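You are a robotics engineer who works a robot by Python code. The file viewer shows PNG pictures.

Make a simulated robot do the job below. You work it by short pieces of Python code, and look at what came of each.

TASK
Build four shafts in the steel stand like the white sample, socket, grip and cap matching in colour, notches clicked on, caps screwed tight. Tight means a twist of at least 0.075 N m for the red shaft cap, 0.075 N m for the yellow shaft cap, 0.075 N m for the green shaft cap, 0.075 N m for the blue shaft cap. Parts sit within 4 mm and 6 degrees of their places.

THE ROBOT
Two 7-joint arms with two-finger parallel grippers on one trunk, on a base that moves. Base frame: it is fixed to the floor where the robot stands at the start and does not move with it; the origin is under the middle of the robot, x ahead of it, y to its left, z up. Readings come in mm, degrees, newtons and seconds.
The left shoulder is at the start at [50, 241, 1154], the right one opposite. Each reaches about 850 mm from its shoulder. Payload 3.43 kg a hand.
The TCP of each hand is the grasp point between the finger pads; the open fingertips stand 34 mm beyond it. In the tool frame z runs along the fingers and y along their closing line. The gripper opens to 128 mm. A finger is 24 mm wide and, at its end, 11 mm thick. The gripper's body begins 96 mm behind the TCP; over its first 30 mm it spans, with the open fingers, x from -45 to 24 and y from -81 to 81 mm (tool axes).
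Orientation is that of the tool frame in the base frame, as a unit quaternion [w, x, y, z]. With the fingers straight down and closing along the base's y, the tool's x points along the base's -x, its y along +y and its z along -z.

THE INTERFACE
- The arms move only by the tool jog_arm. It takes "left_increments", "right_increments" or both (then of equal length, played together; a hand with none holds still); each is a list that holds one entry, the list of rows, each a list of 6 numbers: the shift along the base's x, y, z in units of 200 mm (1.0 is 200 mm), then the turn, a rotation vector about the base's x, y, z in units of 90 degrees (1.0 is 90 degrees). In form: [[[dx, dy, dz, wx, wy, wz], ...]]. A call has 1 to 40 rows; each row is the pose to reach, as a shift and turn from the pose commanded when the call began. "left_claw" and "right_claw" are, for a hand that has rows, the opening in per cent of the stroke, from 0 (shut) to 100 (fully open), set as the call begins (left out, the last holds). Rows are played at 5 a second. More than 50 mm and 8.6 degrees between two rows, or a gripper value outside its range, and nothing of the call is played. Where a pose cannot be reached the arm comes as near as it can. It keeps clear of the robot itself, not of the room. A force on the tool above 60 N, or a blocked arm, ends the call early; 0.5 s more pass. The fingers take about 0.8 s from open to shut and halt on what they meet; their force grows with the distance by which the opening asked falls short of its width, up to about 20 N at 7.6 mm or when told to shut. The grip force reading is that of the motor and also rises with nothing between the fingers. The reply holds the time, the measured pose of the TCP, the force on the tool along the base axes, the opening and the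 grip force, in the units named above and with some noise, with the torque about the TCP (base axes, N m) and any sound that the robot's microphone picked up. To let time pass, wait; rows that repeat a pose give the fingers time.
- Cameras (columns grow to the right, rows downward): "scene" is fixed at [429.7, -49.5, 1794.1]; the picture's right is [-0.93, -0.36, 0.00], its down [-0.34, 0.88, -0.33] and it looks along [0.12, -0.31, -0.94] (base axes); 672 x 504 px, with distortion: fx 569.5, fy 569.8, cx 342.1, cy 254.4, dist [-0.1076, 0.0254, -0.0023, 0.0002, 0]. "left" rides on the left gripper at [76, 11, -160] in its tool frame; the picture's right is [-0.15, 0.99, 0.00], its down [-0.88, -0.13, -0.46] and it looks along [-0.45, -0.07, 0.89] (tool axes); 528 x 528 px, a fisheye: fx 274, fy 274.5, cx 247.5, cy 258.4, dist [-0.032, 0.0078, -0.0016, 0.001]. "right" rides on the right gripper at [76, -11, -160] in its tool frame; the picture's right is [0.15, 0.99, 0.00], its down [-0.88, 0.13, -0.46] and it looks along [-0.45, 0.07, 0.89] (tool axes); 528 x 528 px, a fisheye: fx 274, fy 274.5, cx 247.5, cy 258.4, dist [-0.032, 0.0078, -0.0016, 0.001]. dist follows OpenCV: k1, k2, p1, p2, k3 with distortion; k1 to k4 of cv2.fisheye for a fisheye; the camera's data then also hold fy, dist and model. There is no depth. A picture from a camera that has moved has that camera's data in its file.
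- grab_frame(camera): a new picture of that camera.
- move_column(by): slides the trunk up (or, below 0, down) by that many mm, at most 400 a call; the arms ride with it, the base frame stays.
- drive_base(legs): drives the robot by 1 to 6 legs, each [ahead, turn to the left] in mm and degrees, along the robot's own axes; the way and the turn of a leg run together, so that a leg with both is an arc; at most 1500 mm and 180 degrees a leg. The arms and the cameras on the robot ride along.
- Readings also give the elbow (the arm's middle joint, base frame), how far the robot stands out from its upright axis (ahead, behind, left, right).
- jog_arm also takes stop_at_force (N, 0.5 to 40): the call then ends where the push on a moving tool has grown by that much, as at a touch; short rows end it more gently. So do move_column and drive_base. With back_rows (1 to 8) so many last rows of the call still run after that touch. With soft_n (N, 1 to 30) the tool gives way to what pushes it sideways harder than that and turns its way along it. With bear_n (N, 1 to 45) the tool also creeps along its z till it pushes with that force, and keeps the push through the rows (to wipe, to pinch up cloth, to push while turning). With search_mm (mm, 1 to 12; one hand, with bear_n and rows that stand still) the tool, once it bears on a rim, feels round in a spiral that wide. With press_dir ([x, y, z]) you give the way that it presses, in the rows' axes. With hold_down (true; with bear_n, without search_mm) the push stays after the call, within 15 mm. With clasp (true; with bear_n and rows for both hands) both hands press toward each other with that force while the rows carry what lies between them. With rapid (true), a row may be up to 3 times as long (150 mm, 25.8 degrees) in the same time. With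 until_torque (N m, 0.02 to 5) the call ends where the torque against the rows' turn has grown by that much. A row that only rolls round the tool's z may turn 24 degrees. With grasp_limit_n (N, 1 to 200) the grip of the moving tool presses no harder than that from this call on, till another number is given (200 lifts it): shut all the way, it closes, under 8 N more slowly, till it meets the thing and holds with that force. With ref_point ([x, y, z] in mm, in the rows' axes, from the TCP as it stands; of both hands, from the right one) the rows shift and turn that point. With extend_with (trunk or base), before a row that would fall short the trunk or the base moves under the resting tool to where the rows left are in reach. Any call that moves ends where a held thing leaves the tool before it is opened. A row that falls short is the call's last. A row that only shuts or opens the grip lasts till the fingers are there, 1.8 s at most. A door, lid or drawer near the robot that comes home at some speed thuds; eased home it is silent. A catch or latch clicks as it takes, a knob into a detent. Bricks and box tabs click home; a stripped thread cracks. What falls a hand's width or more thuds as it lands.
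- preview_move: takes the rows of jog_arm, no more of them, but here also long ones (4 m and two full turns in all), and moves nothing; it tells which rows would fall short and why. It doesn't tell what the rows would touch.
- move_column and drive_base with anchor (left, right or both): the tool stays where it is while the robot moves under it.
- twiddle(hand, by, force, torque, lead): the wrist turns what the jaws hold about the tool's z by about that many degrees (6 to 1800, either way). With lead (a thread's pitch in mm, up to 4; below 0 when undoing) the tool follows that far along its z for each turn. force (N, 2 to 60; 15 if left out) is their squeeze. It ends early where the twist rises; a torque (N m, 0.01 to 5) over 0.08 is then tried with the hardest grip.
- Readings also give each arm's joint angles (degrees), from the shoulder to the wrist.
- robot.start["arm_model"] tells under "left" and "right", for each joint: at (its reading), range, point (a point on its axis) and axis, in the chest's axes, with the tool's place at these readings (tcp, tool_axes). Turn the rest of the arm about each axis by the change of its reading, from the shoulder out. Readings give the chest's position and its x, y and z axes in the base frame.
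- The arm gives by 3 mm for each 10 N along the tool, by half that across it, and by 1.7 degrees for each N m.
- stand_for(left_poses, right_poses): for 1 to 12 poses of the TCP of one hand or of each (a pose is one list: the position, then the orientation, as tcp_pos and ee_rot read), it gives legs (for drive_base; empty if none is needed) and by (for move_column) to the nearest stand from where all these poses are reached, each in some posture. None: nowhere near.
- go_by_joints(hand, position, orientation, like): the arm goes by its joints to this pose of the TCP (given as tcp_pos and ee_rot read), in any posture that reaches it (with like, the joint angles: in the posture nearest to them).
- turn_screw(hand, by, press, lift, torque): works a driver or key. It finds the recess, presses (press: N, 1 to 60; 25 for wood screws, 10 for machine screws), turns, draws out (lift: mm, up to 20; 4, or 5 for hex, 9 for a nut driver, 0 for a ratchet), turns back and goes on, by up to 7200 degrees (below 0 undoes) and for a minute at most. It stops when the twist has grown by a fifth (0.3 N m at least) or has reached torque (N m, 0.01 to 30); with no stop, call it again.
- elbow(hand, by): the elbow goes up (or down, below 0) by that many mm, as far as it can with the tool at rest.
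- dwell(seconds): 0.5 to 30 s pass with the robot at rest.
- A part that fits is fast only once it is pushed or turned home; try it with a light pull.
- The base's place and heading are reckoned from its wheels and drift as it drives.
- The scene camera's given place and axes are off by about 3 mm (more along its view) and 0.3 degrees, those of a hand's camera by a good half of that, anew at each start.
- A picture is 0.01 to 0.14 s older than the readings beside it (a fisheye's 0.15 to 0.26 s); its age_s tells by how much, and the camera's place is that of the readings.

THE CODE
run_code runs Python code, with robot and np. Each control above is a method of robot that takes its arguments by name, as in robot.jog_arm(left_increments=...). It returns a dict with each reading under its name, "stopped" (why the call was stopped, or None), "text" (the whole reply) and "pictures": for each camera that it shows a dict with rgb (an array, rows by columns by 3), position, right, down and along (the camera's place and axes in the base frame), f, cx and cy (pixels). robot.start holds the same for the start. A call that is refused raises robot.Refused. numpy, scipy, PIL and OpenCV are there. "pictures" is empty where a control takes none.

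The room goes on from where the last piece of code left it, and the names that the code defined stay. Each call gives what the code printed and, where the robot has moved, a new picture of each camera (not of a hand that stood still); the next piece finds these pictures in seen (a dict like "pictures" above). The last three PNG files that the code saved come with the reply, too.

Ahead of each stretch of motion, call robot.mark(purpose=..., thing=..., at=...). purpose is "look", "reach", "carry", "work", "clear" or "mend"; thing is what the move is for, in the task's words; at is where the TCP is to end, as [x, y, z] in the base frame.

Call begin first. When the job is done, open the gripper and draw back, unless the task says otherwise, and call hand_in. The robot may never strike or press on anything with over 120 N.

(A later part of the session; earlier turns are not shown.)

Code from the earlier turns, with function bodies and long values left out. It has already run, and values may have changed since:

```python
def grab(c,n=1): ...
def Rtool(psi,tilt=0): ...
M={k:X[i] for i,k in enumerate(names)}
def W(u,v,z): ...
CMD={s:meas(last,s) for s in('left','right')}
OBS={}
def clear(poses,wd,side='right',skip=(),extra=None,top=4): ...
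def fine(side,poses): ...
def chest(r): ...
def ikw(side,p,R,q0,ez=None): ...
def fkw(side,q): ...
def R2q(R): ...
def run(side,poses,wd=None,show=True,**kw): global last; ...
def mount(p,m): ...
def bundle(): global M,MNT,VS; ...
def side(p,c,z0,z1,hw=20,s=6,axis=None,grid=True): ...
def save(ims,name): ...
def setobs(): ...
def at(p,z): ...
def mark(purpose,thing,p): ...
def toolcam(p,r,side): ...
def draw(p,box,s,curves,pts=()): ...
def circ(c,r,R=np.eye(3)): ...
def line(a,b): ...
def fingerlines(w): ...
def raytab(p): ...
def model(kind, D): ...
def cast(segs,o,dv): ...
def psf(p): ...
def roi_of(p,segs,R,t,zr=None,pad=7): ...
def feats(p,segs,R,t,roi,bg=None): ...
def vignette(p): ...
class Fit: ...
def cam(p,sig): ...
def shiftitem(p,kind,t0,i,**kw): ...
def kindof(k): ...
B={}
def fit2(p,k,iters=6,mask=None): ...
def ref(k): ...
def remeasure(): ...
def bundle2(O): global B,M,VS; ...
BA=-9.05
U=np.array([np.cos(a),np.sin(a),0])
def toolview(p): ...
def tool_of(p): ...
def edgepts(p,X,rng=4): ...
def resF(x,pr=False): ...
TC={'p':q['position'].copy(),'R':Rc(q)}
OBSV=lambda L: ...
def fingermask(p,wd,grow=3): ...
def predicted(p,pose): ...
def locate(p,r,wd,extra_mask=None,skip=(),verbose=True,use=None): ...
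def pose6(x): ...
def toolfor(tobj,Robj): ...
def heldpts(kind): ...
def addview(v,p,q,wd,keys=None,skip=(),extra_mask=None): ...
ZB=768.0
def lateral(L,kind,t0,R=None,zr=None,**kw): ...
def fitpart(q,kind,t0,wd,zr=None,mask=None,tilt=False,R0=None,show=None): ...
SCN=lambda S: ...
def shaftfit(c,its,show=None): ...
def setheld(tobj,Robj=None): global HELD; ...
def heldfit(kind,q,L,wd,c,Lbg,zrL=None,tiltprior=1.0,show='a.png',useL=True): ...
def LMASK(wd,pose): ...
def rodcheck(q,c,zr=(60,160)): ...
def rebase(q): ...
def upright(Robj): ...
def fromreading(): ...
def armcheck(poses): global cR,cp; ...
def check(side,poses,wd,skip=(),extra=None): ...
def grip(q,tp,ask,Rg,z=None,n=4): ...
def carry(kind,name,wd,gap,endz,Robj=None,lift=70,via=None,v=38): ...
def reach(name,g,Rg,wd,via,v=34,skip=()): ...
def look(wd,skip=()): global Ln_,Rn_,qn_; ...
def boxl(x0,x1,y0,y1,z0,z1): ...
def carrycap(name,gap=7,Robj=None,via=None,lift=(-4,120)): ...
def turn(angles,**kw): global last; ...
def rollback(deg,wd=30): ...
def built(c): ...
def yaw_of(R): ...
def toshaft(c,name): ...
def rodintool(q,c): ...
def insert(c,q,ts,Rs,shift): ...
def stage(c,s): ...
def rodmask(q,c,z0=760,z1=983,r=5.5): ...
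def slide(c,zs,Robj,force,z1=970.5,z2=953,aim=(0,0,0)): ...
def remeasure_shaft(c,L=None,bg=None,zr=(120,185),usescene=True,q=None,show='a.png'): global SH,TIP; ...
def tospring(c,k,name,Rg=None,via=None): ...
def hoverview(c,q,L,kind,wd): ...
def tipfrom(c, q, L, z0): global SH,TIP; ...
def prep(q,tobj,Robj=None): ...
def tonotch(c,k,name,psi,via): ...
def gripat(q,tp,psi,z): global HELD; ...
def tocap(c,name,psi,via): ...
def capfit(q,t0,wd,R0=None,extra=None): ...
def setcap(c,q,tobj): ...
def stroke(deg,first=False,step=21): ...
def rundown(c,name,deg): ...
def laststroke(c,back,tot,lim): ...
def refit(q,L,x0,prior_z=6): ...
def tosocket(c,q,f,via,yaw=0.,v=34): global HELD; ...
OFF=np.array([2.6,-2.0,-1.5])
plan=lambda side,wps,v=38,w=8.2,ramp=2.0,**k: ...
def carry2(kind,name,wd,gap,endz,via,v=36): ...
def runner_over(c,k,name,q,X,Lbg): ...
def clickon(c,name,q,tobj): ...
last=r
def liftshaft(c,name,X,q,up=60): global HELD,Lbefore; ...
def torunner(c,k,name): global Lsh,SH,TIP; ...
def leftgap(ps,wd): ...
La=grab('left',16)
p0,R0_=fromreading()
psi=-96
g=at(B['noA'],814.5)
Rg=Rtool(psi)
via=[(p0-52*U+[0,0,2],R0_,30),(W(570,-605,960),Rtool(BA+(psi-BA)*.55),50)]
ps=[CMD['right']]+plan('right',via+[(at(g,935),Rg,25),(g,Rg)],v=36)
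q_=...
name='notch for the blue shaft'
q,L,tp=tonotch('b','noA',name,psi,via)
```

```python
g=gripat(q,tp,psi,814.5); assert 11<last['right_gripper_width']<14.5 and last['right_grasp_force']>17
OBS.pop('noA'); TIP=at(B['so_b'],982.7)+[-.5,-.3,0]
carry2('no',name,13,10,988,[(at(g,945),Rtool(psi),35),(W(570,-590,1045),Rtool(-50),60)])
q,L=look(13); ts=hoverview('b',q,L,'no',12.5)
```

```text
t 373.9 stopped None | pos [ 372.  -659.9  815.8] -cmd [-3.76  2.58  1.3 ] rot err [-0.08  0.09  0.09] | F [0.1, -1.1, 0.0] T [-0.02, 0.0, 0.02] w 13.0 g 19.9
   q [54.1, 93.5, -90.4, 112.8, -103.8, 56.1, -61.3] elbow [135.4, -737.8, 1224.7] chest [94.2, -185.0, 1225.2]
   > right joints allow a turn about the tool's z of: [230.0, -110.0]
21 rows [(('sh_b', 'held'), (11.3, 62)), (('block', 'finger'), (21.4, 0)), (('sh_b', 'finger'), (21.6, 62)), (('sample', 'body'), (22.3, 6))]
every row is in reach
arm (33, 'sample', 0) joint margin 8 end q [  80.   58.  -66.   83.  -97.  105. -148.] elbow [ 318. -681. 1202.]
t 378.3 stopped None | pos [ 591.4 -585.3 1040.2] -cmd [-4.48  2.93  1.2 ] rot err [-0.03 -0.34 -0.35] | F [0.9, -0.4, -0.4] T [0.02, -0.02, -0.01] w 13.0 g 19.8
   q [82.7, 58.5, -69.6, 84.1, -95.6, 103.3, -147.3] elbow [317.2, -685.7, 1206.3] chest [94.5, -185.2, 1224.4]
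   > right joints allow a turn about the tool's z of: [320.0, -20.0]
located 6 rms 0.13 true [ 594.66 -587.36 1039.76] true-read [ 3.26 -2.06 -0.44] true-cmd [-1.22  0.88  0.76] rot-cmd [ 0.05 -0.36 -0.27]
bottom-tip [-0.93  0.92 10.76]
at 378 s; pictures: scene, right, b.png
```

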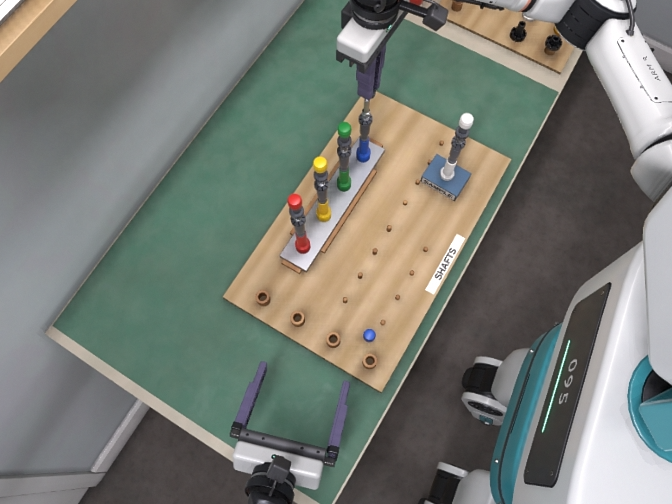

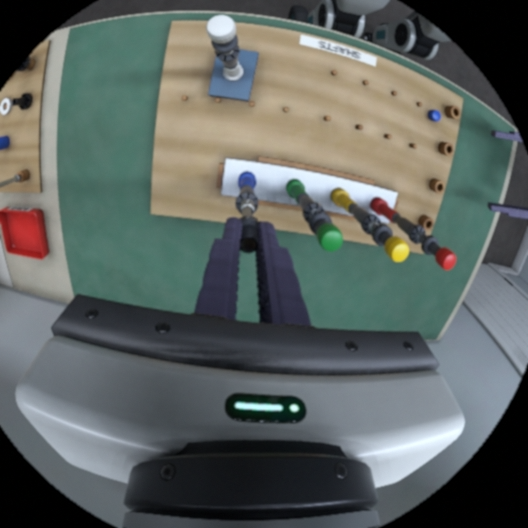

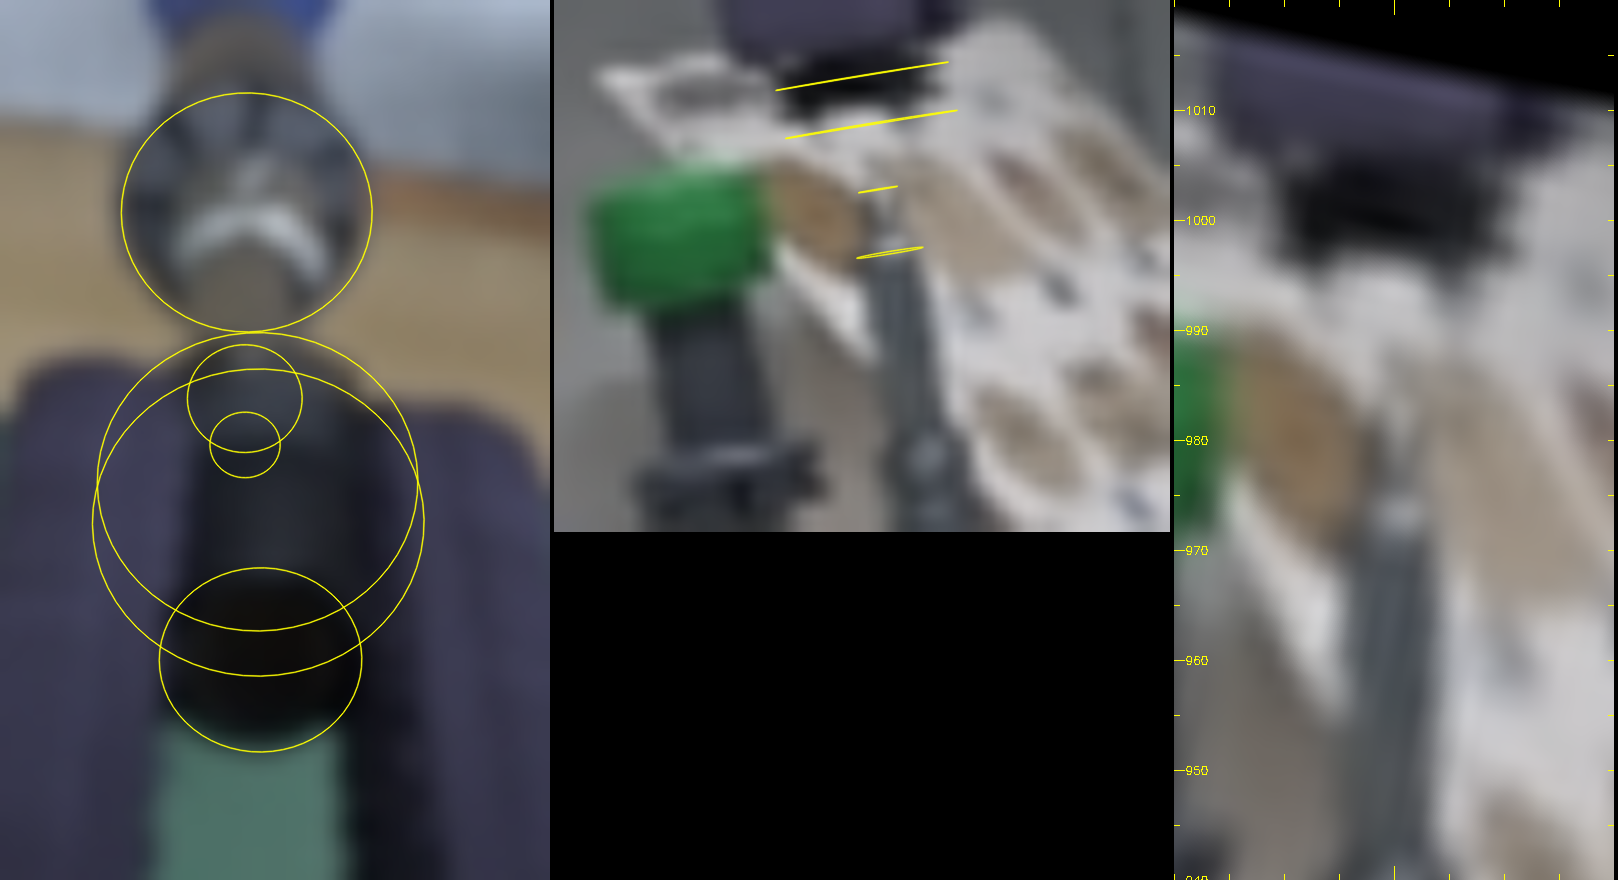

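```python
res=clickon('b',name,q,ts+[.7,0,0]+[.55,-.4,0])
```

```text
t 382.1 stopped stopped in row 15 (right hand): the force on the tool changed by as much as was asked; the commanded pose now lies on the row's line, as far along as the tool got | pos [ 592.6 -585.4  989.7] -cmd [-2.53  2.14  6.39] rot err [-0.12 -0.11  0.22] | F [0.2, 0.1, 3.0] T [0.06, -0.11, 0.01] w 13.0 g 19.8
   q [77.3, 58.8, -71.1, 84.4, -97.5, 97.2, -148.1] elbow [311.6, -685.7, 1189.3] chest [94.4, -185.0, 1224.3]
   > right joints allow a turn about the tool's z of: [320.0, -20.0]
   > heard: snap
   > stopped in row 15 (right hand): the force on the tool changed by as much as was asked; the commanded pose now lies on the row's line, as far along as the tool got
bottom z about 941.8924529478874 snap True lag 0
t 382.8 stopped None | pos [ 590.8 -586.   992.7] -cmd [-4.4  1.4  0. ] rot err [-0.09  0.35 -0.  ] | F [0.3, 0.8, 0.2] T [0.06, -0.11, 0.0] w 13.0 g 20.2
   q [77.7, 58.7, -71.1, 84.1, -97.3, 97.9, -148.1] elbow [313.7, -682.9, 1192.6] chest [94.7, -185.1, 1224.3]
   > right joints allow a turn about the tool's z of: [320.0, -20.0]
at 383 s; pictures: scene, right, a.png
```

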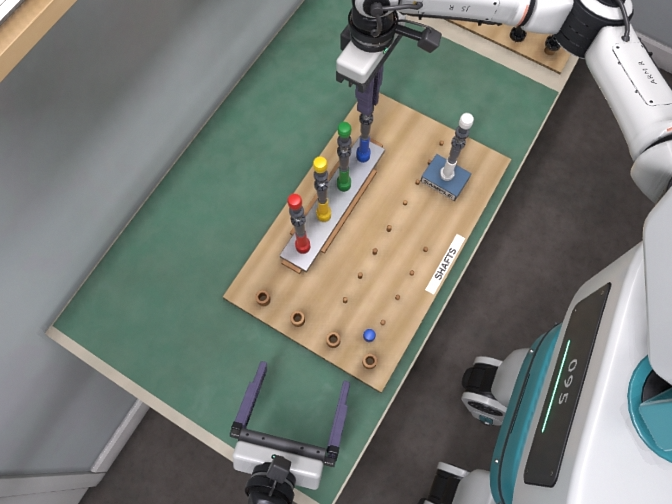

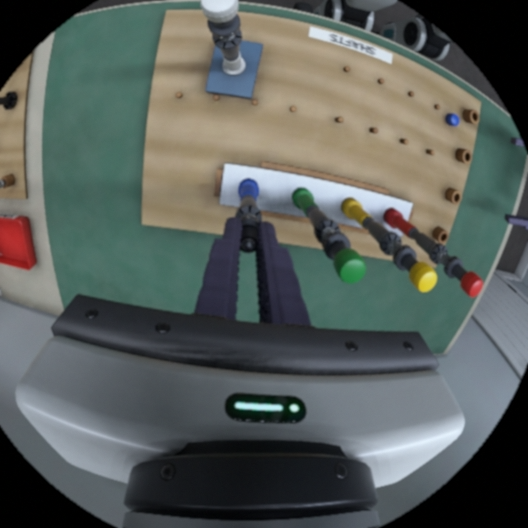

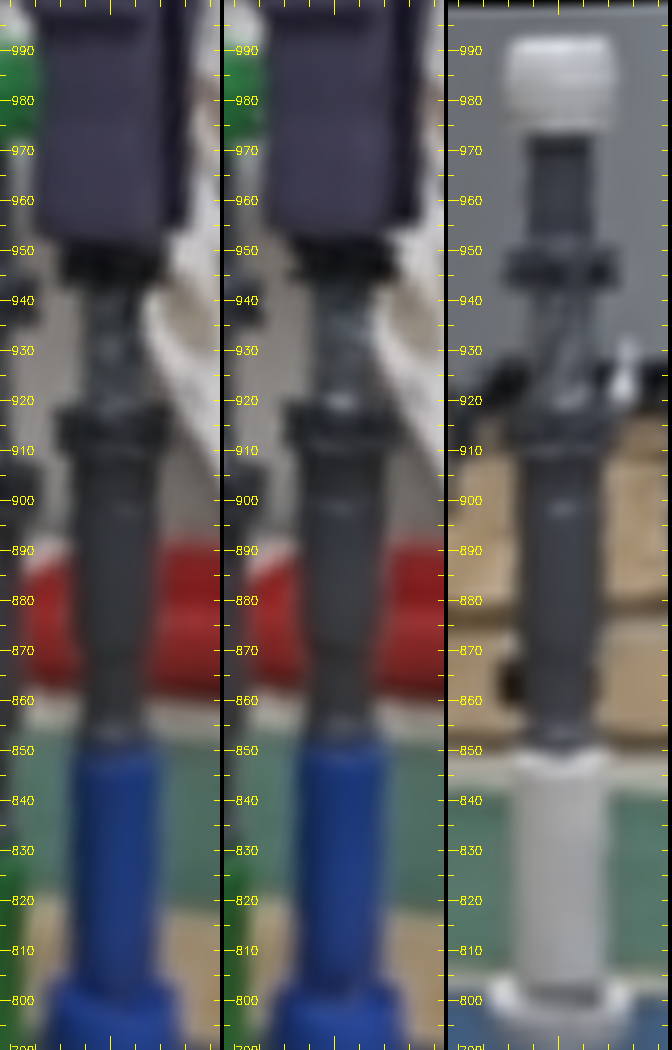

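```python
La0=None
r=robot.dwell(seconds=0.5); last=r; print(r['right_tcp_pos'],[l for l in r['text'].split('\n') if 'mean' in l])
Lb=grab('left',20)
save([side(OBSV(La),B['so_b'],790,1000,22,5),side(OBSV(Lb),B['so_b'],790,1000,22,5),side(OBSV(Lb),M['sample'],790,1000,22,5)],'a.png')
```

```text
[590.8, -586.1, 992.7] ['left_mean force: [0.37, -0.27, -0.07]', 'right_mean force: [0.73, 0.56, -0.92]']
at 383 s; pictures: scene, a.png
```

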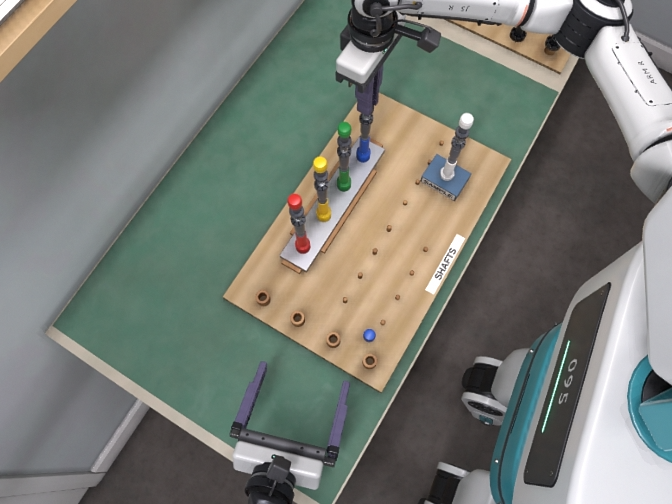

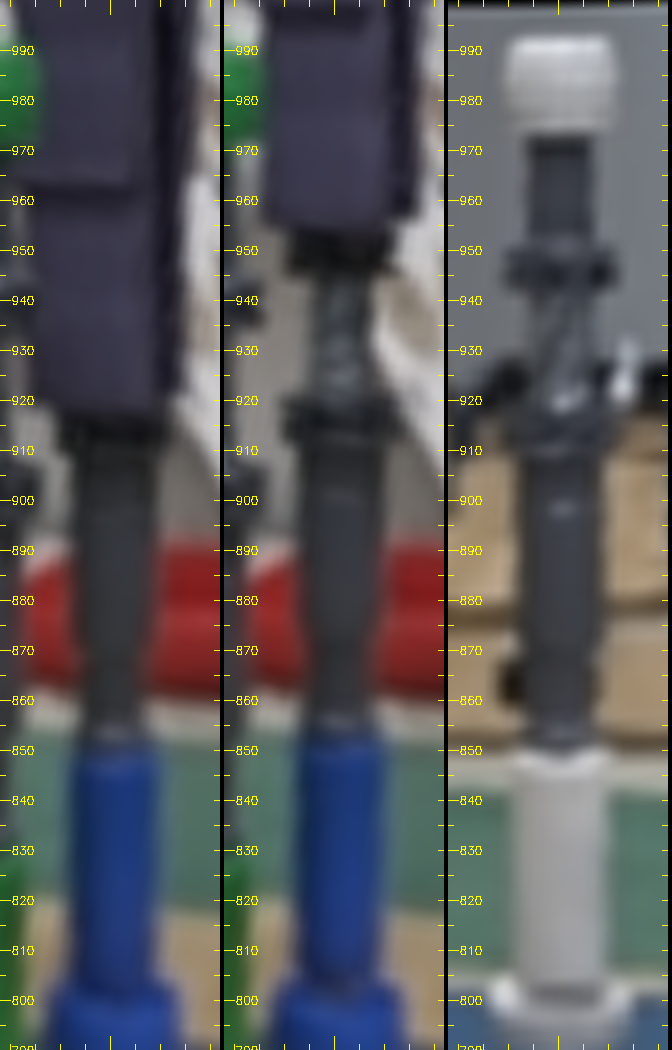

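```python
p0,R0_=res
r=run('right',[(p0+[1,0,1.5],R0_),(p0+[1,0,-.3],R0_)])
stage('b',3); p0,R0_=fromreading()
for d_ in(-90,-75,-60,-45,-30,0,20,30,45,60,75):
    g=at(B['cap_b'],807.5); print(d_,clear([(g,Rtool(BA+d_))],34,skip=('cap_b',),top=3),round(leftgap([(g,Rtool(BA+d_))],34)))
```

```text
t 384.0 stopped None | pos [ 593.1 -585.5  990.2] -cmd [-3.1  1.9  2.3] rot err [-0.07  0.58 -0.  ] | F [-1.0, 0.1, 2.3] T [0.01, 0.05, 0.02] w 13.0 g 20.1
   q [77.5, 58.3, -71.2, 83.6, -97.5, 97.8, -148.2] elbow [310.0, -684.5, 1193.4] chest [94.4, -185.1, 1224.4]
   > right joints allow a turn about the tool's z of: [320.0, -20.0]
-90 [(('ho_y', 'finger'), (15.8, 0)), (('pg0', 'finger'), (19.8, 0)), (('ho_b', 'finger'), (22.4, 0))] 83
-75 [(('pg0', 'finger'), (15.0, 0)), (('ho_b', 'finger'), (19.8, 0)), (('ho_y', 'finger'), (21.0, 0))] 85
-60 [(('pg0', 'finger'), (9.3, 0)), (('ho_b', 'finger'), (21.5, 0)), (('ho_y', 'finger'), (26.1, 0))] 77
-45 [(('pg0', 'finger'), (2.6, 0)), (('ho_y', 'finger'), (21.5, 0)), (('ho_b', 'finger'), (21.9, 0))] 68
-30 [(('pg0', 'finger'), (2.8, 0)), (('ho_y', 'finger'), (16.5, 0)), (('ho_b', 'finger'), (19.8, 0))] 59
0 [(('pg0', 'finger'), (2.7, 0)), (('ho_y', 'finger'), (3.5, 0)), (('ho_b', 'finger'), (27.1, 0))] 53
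20 [(('ho_y', 'finger'), (4.1, 0)), (('pg0', 'finger'), (4.9, 0)), (('ho_b', 'finger'), (36.5, 0))] 54
30 [(('ho_y', 'finger'), (5.0, 0)), (('pg0', 'finger'), (9.6, 0)), (('ho_b', 'finger'), (39.6, 0))] 52
45 [(('ho_y', 'finger'), (3.6, 0)), (('pg0', 'finger'), (15.3, 0)), (('ho_b', 'finger'), (40.5, 0))] 58
60 [(('ho_y', 'finger'), (3.1, 0)), (('pg0', 'finger'), (20.1, 0)), (('ho_b', 'finger'), (35.5, 0))] 66
75 [(('ho_y', 'finger'), (8.5, 0)), (('pg0', 'finger'), (25.2, 0)), (('ho_b', 'finger'), (28.2, 0))] 75
at 384 s; pictures: scene
```

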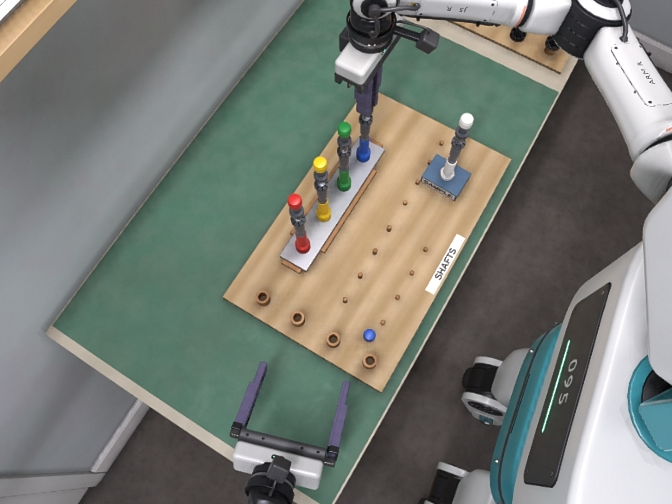

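```python
name='blue cap'; psi=BA-65
via=[(p0-62*U+[0,0,3],R0_,35)]
g=at(B['cap_b'],808); ps=[CMD['right']]+plan('right',via+[(at(g,920),Rtool(psi),30),(g,Rtool(psi))],v=36); print(leftgap(ps,36))
assert leftgap(ps,36)>40 and clear(fine('right',ps),36)[0][1][0]>3
q,L,tp=tocap('b',name,psi,via)
t,R=tool_of(q); dz=last['right_tcp_pos'][2]+OFF[2]-t[2]
q=dict(q,position=np.array(q['position'])+[0,0,dz])
tp=capfit(q,at(B['cap_b'],ZB),36)
t,R=tool_of(q); print('in tool',R.T@(tp-t),t)
qq=dict(q,rgb=np.clip(q['avg']*1.8,0,255).astype(np.uint8))
save([draw(qq,(215,195,285,270),9,[circ(tp,10.7),circ(tp+[0,0,16],10.7)]),side(OBSV(L),B['so_b'],790,1000,22,4)],'b.png')
```

```text
80.41520994681966
19 rows [(('cap_b', 'finger'), (6.7, 50)), (('sh_b', 'finger'), (6.7, 0)), (('pg0', 'finger'), (11.4, 53)), (('ho_b', 'finger'), (19.6, 55))]
every row is in reach
arm (40, 'sample', 17) joint margin 16 end q [  57.   25.  -87.  106. -121.   88.  -26.] elbow [ 383. -545. 1069.]
t 388.7 stopped None | pos [ 455.2 -252.9  808.2] -cmd [-0.94  2.29  0.2 ] rot err [-0.05 -0.25 -0.01] | F [-0.2, -0.5, -0.4] T [0.0, 0.03, -0.02] w 36.0 g 0.1
   q [56.8, 25.0, -86.8, 105.4, -122.1, 87.3, -26.4] elbow [384.5, -544.0, 1068.4] chest [95.1, -184.4, 1226.6]
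   > right joints allow a turn about the tool's z of: [230.0, -150.0]
Traceback (most recent call last):
  File "code42", line 10, in look
    Rn_=grab('right',8); Ln_=grab('left',20); qn_=locate(Rn_,last,wd,skip=skip); return qn_,Ln_
                                                  ~~~~~~^^^^^^^^^^^^^^^^^^^^^^^
  File "code25", line 31, in locate
    s=least_squares(lambda x:np.r_[((proj(moved(q0,x),P)-UV)/SG).ravel(),x/np.array([2,2,2,.15,.15,.15])],np.zeros(6),loss='soft_l1')
  File "code25", line 31, in <lambda>
    s=least_squares(lambda x:np.r_[((proj(moved(q0,x),P)-UV)/SG).ravel(),x/np.array([2,2,2,.15,.15,.15])],np.zeros(6),loss='soft_l1')
                                     ~~~~^^^^^^^^^^^^^^^
  File "code2", line 18, in proj
    X=np.atleast_2d(np.array(X,float)); Y=(X-p['position'])@Rc(p).T
                                           ~^~~~~~~~~~~~~~
ValueError: operands could not be broadcast together with shapes (1,0) (3,)
at 389 s; pictures: scene, right
```

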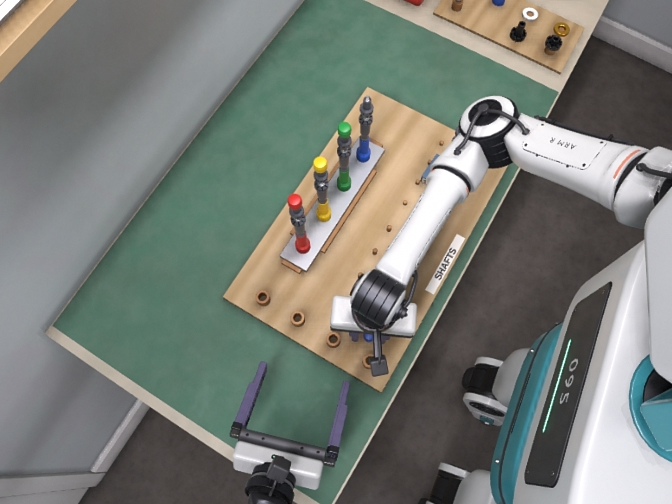

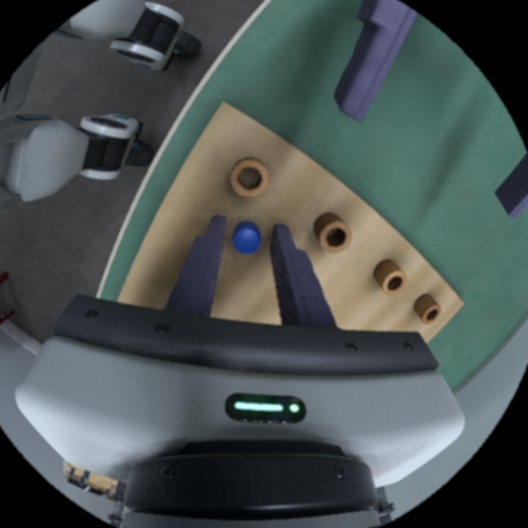

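```python
t,R=fromreading(); Rcam=(R@TC['R'].T).T
q=dict(Rn_,position=t+R@TC['p'],right=Rcam[0],down=Rcam[1],along=Rcam[2])
```

```text
at 389 s; pictures: none, as the robot has not moved
```

```python
t,R=fromreading(); q=predicted(Rn_,(t,R)); L=Ln_
tp=capfit(q,at(B['cap_b'],ZB),36)
t,R=tool_of(q); print('in tool',R.T@(tp-t),t)
qq=dict(q,rgb=np.clip(q['avg']*1.5,0,255).astype(np.uint8))
save([draw(qq,(215,195,285,270),9,[circ(tp,10.7),circ(tp+[0,0,16],10.7)]),side(OBSV(L),B['so_b'],790,1000,22,4)],'b.png')
```

```text
cap [ 0.92 -1.27] [3.9]
in tool [-1.22 -1.3  38.7 ] [ 457.8 -254.9  806.7]
at 389 s; pictures: b.png
```

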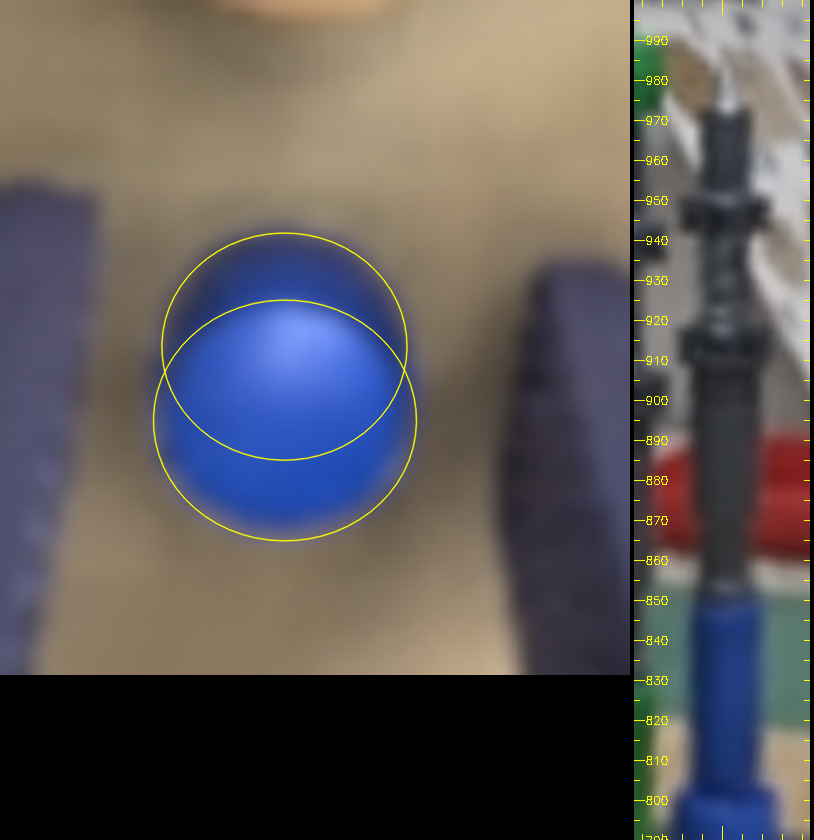

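```python
tp=tp+R@np.array([.3,0,0])
g=gripat(q,tp,psi,807.5); assert 19<last['right_gripper_width']<23 and last['right_grasp_force']>17
OBS.pop('cap_b'); TIP=at(B['so_b'],982.7)+[-.6,-.3,0]
carry2('cap',name,21,7,1015,[(at(g,915),Rtool(psi+8),40),(W(622,-450,1040),Rtool(BA-4),50)])
q,L=look(21); ts=hoverview('b',q,L,'cap',21)
```

```text
t 389.6 stopped None | pos [ 453.4 -252.9  808.2] -cmd [-3.58  3.27  0.7 ] rot err [-0.21  0.3  -0.1 ] | F [-0.2, 0.5, 1.2] T [0.0, 0.0, 0.0] w 21.1 g 19.9
   q [56.9, 25.2, -86.7, 105.4, -121.5, 87.6, -26.6] elbow [384.3, -541.7, 1067.7] chest [95.1, -184.4, 1226.6]
   > right joints allow a turn about the tool's z of: [230.0, -150.0]
19 rows [(('sh_b', 'held'), (9.4, 56)), (('pg0', 'finger'), (10.3, 0)), (('sh_b', 'finger'), (13.0, 56)), (('pg0', 'held'), (20.7, 3))]
every row is in reach
arm (42, 'sample', 0) joint margin 10 end q [  81.   58.  -69.   84.  -96.  102. -148.] elbow [ 315. -683. 1204.]
t 393.7 stopped None | pos [ 592.4 -587.3 1029. ] -cmd [-3.38  0.93  0.6 ] rot err [-0.34  0.03 -0.13] | F [-0.6, 0.3, 0.7] T [0.03, -0.04, 0.0] w 21.1 g 19.5
   q [80.4, 58.2, -68.5, 83.8, -96.9, 102.8, -147.8] elbow [315.8, -682.9, 1205.5] chest [95.1, -184.3, 1226.6]
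   > right joints allow a turn about the tool's z of: [320.0, -20.0]
located 5 rms 0.09 true [ 595.18 -589.69 1028.45] true-read [ 2.78 -2.39 -0.55] true-cmd [-0.6  -1.46  0.05] rot-cmd [-0.32  0.03 -0.16]
bottom-tip [-0.62 -1.67  7.05]
at 394 s; pictures: scene, right, b.png
```

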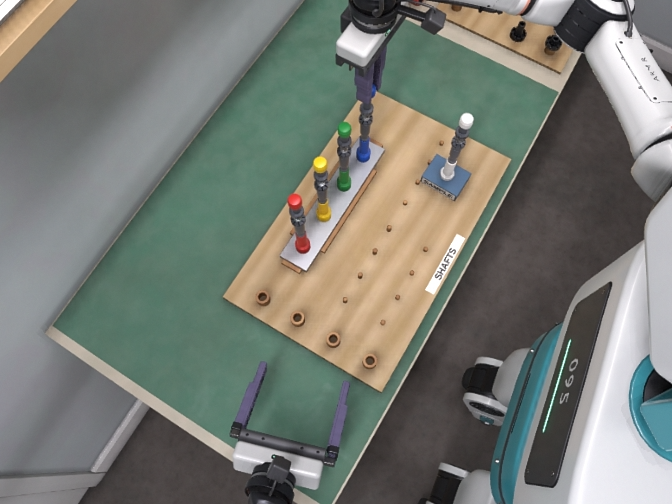

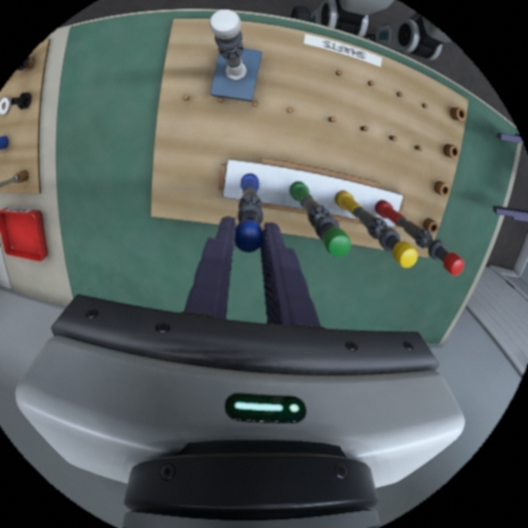

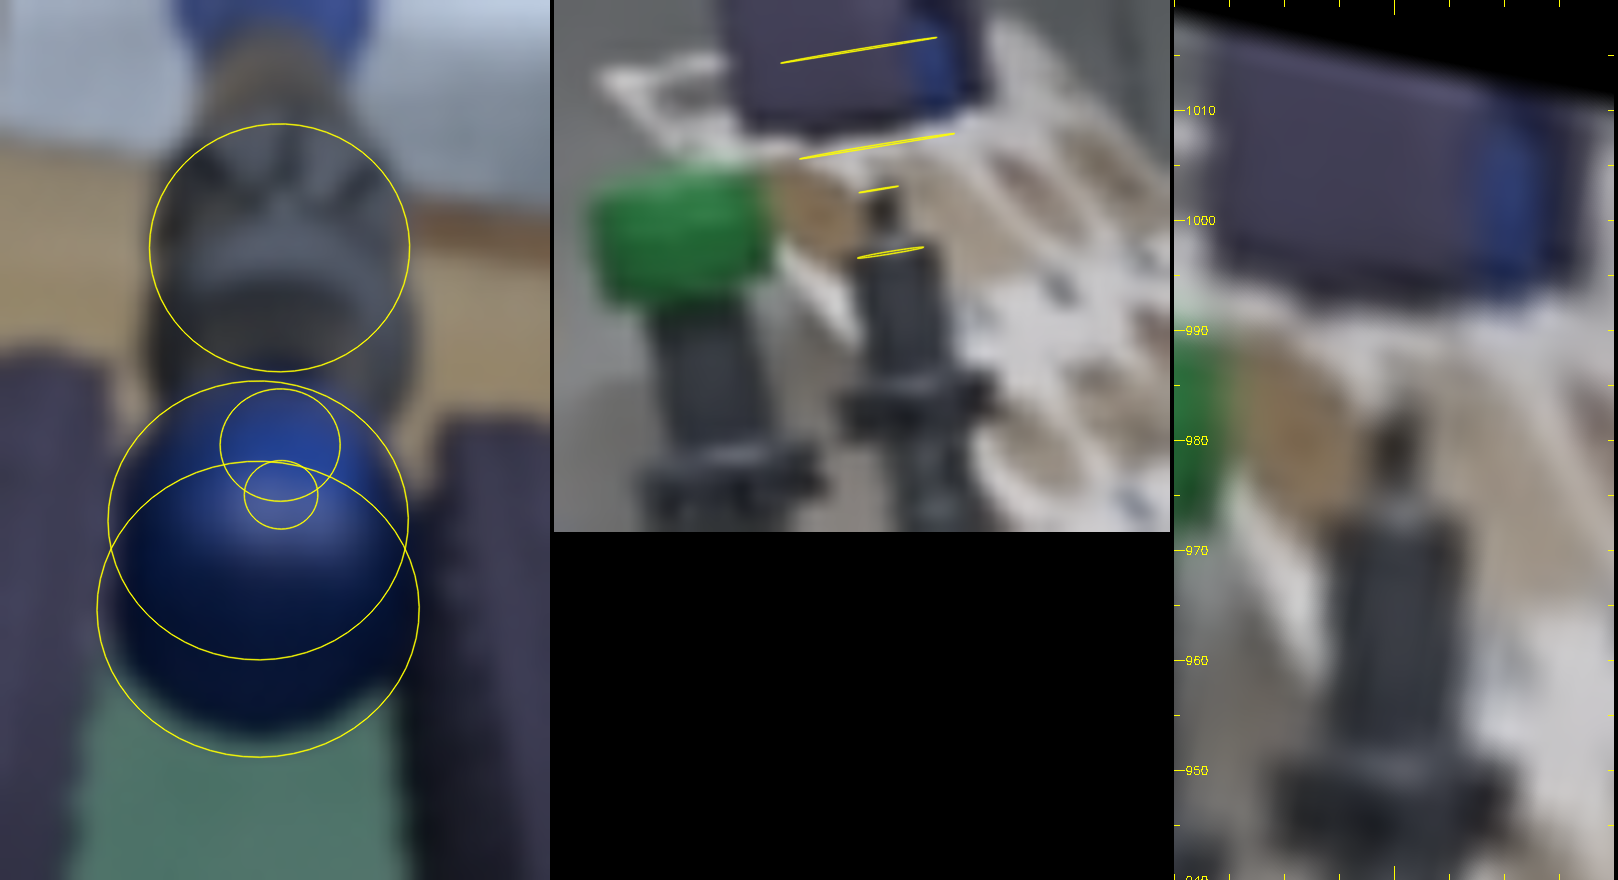

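```python
L,zb=setcap('b',q,ts+[-1.25,0,0]+[.2,.55,0])
print(last['right_joint angles'])
```

```text
t 396.1 stopped stopped in row 9 (right hand): the force on the tool changed by as much as was asked; the commanded pose now lies on the row's line, as far along as the tool got | pos [ 592.6 -586.2 1016.7] -cmd [-4.23  2.58  7.  ] rot err [-0.01 -0.11  0.22] | F [-0.5, -0.8, 0.2] T [-0.07, 0.01, 0.01] w 21.1 g 20.2
   q [78.9, 58.4, -68.7, 84.0, -97.1, 100.9, -148.2] elbow [309.7, -681.5, 1199.4] chest [95.0, -184.3, 1226.5]
   > right joints allow a turn about the tool's z of: [320.0, -20.0]
   > stopped in row 9 (right hand): the force on the tool changed by as much as was asked; the commanded pose now lies on the row's line, as far along as the tool got
cap bottom z 976.5025386857183
[78.9, 58.4, -68.7, 84.0, -97.1, 100.9, -148.2]
at 396 s; pictures: scene, right, a.png
```

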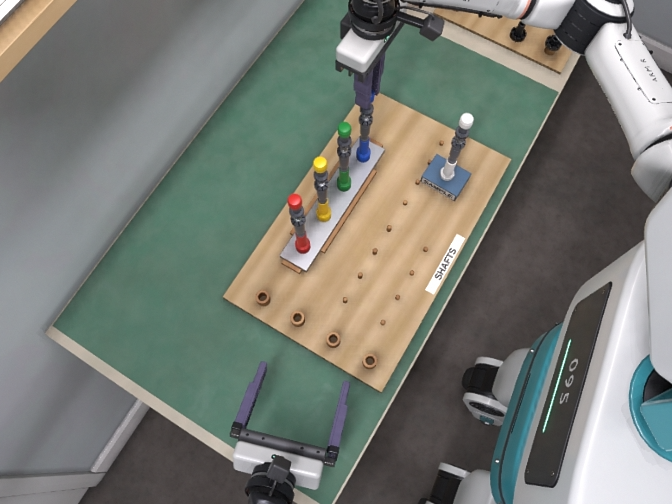

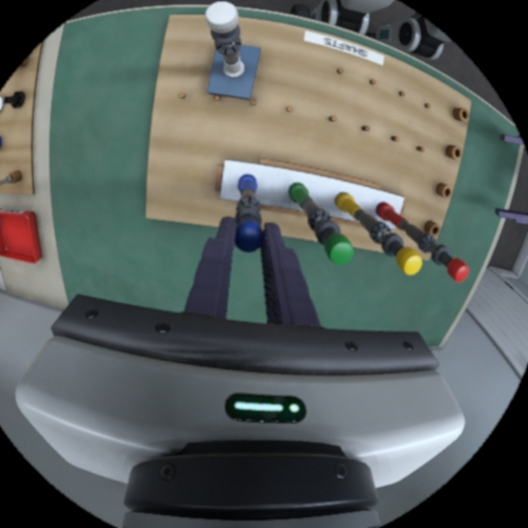

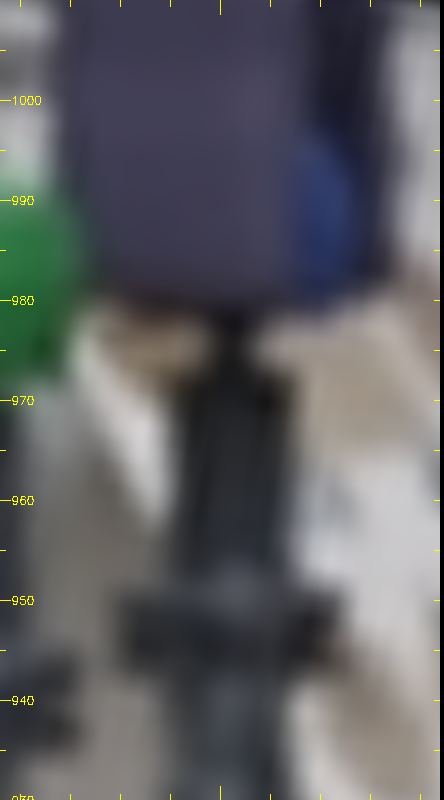

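```python
r,tot=rundown('b',name,285)
```

```text
t 399.7 stopped None | pos [ 593.2 -585.9 1015.9] -cmd [-2.6  2.   1.5] rot err [0. 0. 0.] | F [0.6, -0.1, 2.6] T [-0.01, 0.0, 0.02] w 21.1 g 10.5
   q [70.0, 55.7, -55.1, 83.7, -103.4, 106.4, 136.0] elbow [319.8, -677.3, 1172.1] chest [95.0, -184.1, 1226.6]
   > right joints allow a turn about the tool's z of: [40.0, -310.0]
turned 284.2 dz -0.8
t 403.4 stopped None | pos [ 592.3 -586.1 1015.8] -cmd [-2.6  2.   1.5] rot err [0. 0. 0.] | F [0.1, -0.4, 0.3] T [0.01, -0.01, 0.02] w 30.2 g 0.0
   q [76.6, 58.2, -65.8, 84.2, -98.3, 101.7, -148.4] elbow [312.0, -682.4, 1191.5] chest [95.1, -184.4, 1226.6]
   > right joints allow a turn about the tool's z of: [320.0, -20.0]
turned -284.4 dz -0.1
t 408.2 stopped None | pos [ 594.2 -587.1 1013. ] -cmd [-2.6  2.   1.5] rot err [0. 0. 0.] | F [-0.4, -0.8, 2.4] T [-0.04, -0.05, 0.0] w 21.4 g 9.9
   q [67.1, 54.7, -50.9, 83.8, -105.6, 108.0, 135.5] elbow [319.2, -673.0, 1160.4] chest [95.1, -184.2, 1226.6]
   > right joints allow a turn about the tool's z of: [40.0, -310.0]
turned 283.9 dz -2.8
t 411.9 stopped None | pos [ 592.5 -587.4 1012.7] -cmd [-2.6  2.   1.5] rot err [0. 0. 0.] | F [0.4, -0.4, -1.0] T [0.03, -0.01, -0.02] w 30.7 g 0.0
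   q [76.2, 58.1, -65.3, 84.0, -98.6, 101.7, -148.6] elbow [314.3, -684.2, 1188.2] chest [95.1, -184.4, 1226.2]
   > right joints allow a turn about the tool's z of: [320.0, -20.0]
turned -284.1 dz -0.3
t 416.8 stopped None | pos [ 592.9 -587.3 1013.2] -cmd [-2.6  2.   1.5] rot err [0. 0. 0.] | F [-0.6, 0.4, 1.7] T [0.02, 0.03, 0.03] w 21.2 g 8.7
   q [66.5, 54.6, -50.2, 83.9, -106.0, 108.0, 135.4] elbow [317.6, -672.5, 1161.2] chest [94.9, -184.2, 1226.2]
   > right joints allow a turn about the tool's z of: [40.0, -310.0]
turned 284.0 dz 0.5
total 852.0999999999999
at 417 s; pictures: scene, right, a.png
```

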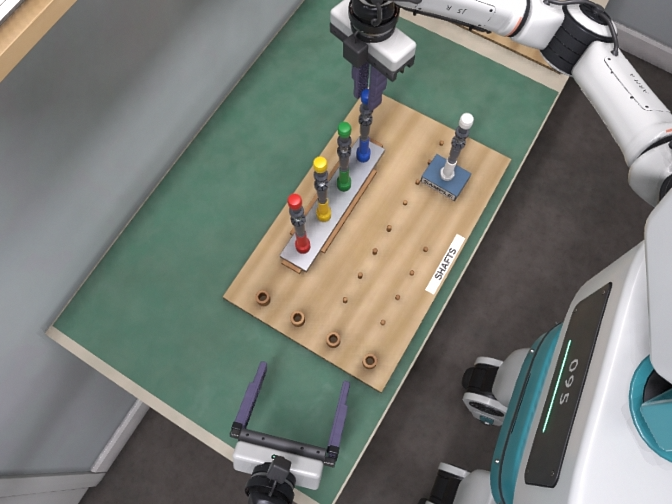

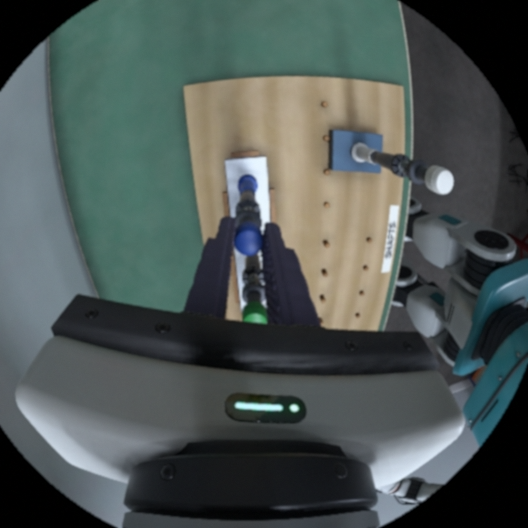

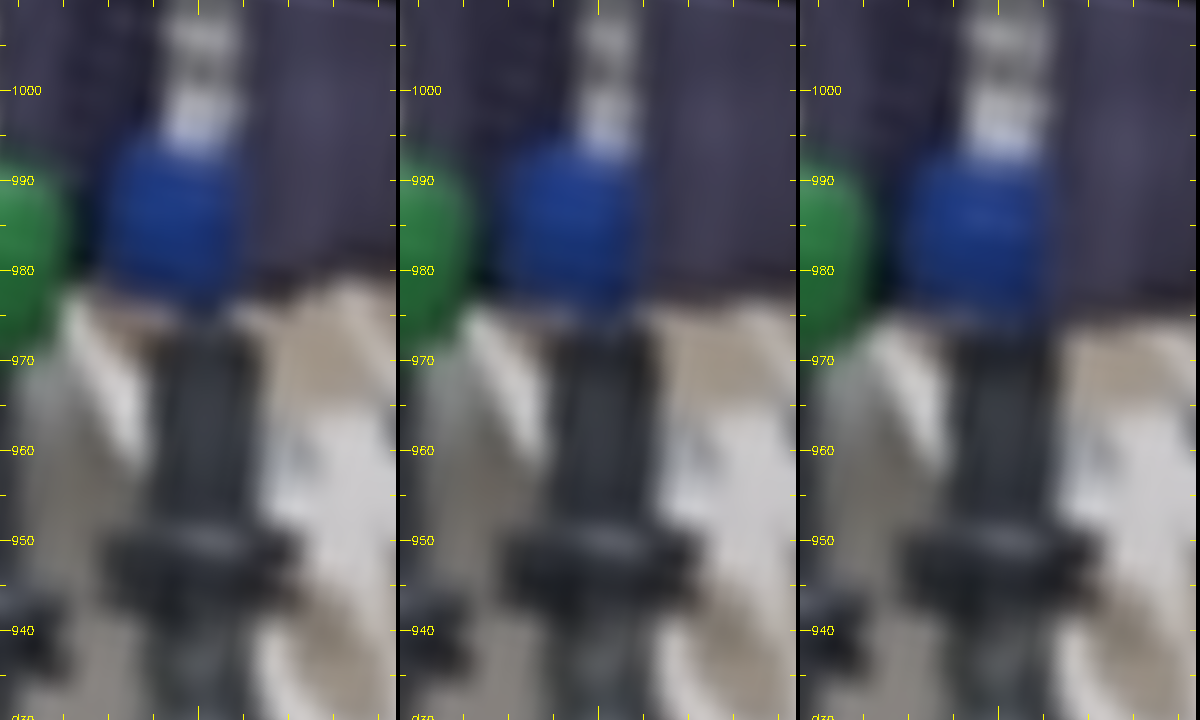

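```python
r=laststroke('b',285,tot,296)
print(r['right_ft_torque'],r['stopped'])
if r['stopped'] and 'torque' in r['stopped']:
    r=turn([3,6,9,9]); print(r['right_ft_torque'])
```

```text
t 420.5 stopped None | pos [ 593.3 -587.8 1010.2] -cmd [-2.6  2.   1.5] rot err [0. 0. 0.] | F [-0.1, 0.8, 0.5] T [-0.03, -0.03, 0.02] w 30.2 g 0.0
   q [75.8, 58.0, -65.3, 83.7, -98.6, 101.5, -149.1] elbow [311.9, -683.5, 1190.6] chest [94.2, -184.5, 1224.6]
   > right joints allow a turn about the tool's z of: [320.0, -20.0]
turned -284.5 dz -3.0
t 426.4 stopped stopped in row 20 (right hand): the torque grew by the amount asked; the commanded pose is now the measured one | pos [ 593.8 -587.3 1009.2] -cmd [-2.6  2.   1.5] rot err [0. 0. 0.] | F [0.4, -0.7, 0.4] T [-0.02, -0.01, 0.07] w 20.8 g 19.9
   q [68.7, 55.6, -54.2, 83.8, -104.2, 106.1, 74.7] elbow [316.5, -677.6, 1166.9] chest [94.2, -184.4, 1224.6]
   > right joints allow a turn about the tool's z of: [100.0, -240.0]
   > stopped in row 20 (right hand): the torque grew by the amount asked; the commanded pose is now the measured one
turned 223.8 dz -1.0
[-0.02, -0.01, 0.07] stopped in row 20 (right hand): the torque grew by the amount asked; the commanded pose is now the measured one
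t 427.2 stopped None | pos [ 594.3 -587.3 1009. ] -cmd [-2.6  2.   1.5] rot err [0. 0. 0.] | F [0.0, 1.5, -0.7] T [0.02, 0.02, 0.17] w 20.8 g 20.0
   q [68.5, 55.2, -53.8, 83.3, -104.5, 106.5, 83.0] elbow [320.8, -675.4, 1167.7] chest [94.2, -184.3, 1224.6]
   > right joints allow a turn about the tool's z of: [90.0, -250.0]
turned 8.3 dz -0.2
[0.02, 0.02, 0.17]
at 427 s; pictures: scene, right, a.png
```

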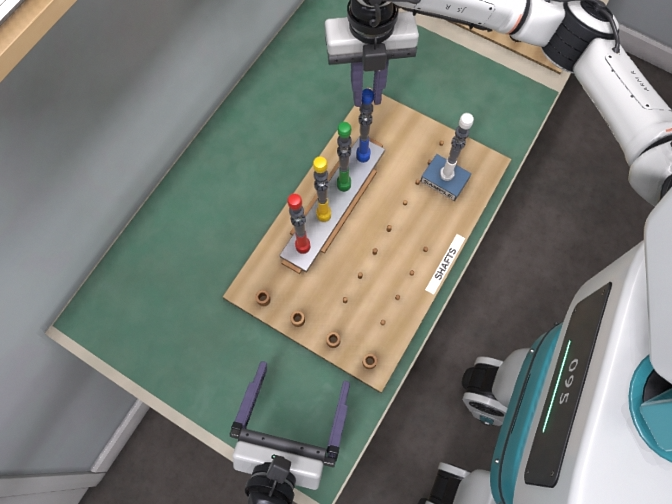

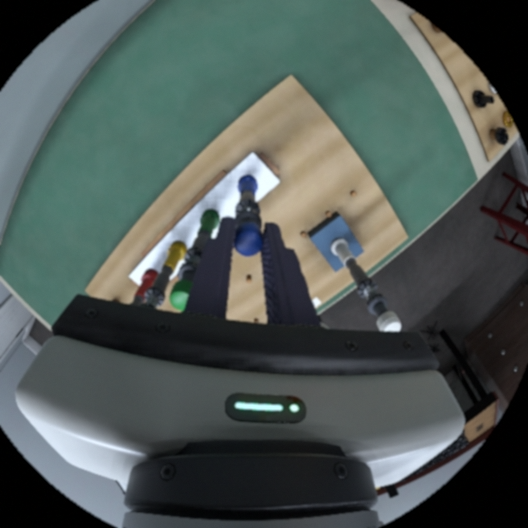

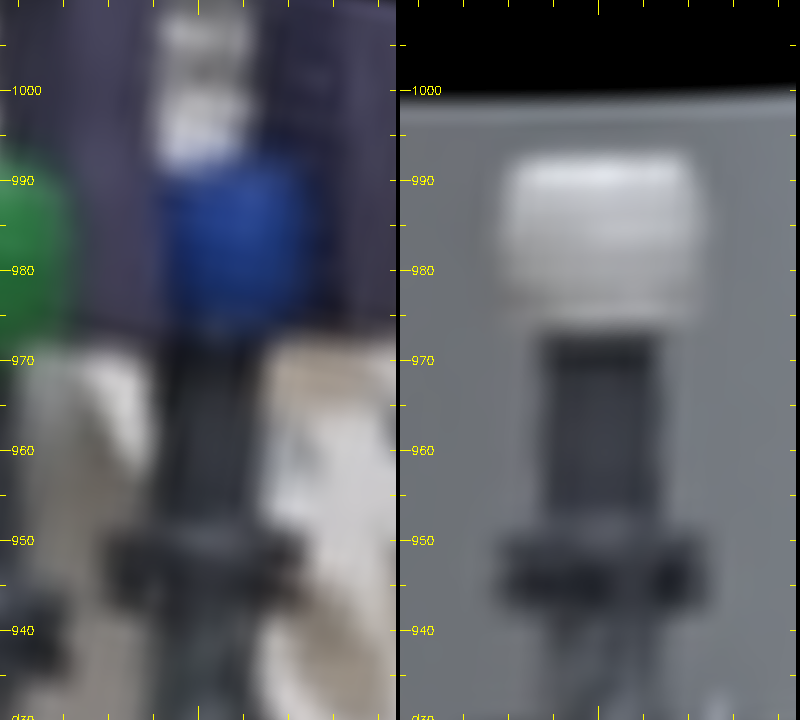

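```python
built('b'); p0,R0_=fromreading()
end=W(560,-400,1085)
ps=[CMD['right']]*2+plan('right',[(at(p0,1062),R0_,25),(end,R0_)],v=32)
assert check('right',ps,60)
mark('clear','blue cap',end); r=run('right',ps,wd=60)
L=grab('left',24); S=grab('scene',12); Rn=grab('right',12)
save([side(OBSV(L),xy,780,1005,22,4) for xy in(B['so_r'],B['so_y'],B['so_g'],B['so_b'],M['sample'])],'a.png')
```

```text
12 rows [(('sh_b', 'finger'), (17.4, 0)), (('sh_g', 'finger'), (35.9, 0)), (('sh_y', 'finger'), (82.3, 21)), (('sample', 'finger'), (90.7, 23))]
every row is in reach
arm (141, 'sample', 0) joint margin 3 end q [ 81.  61. -60. 114. -85. 112. 114.] elbow [ 304. -690. 1209.]
t 430.4 stopped None | pos [ 486.9 -480.6 1087.4] -cmd [-3.21  2.51  2.4 ] rot err [-0.14 -0.45 -0.57] | F [-0.5, 0.3, -0.7] T [0.02, 0.01, 0.03] w 60.2 g 0.1
   q [87.4, 62.1, -67.9, 114.7, -82.7, 108.4, 114.8] elbow [299.9, -692.3, 1229.1] chest [93.6, -186.3, 1226.0]
   > right joints allow a turn about the tool's z of: [50.0, -280.0]
at 430 s; pictures: scene, right, a.png
```

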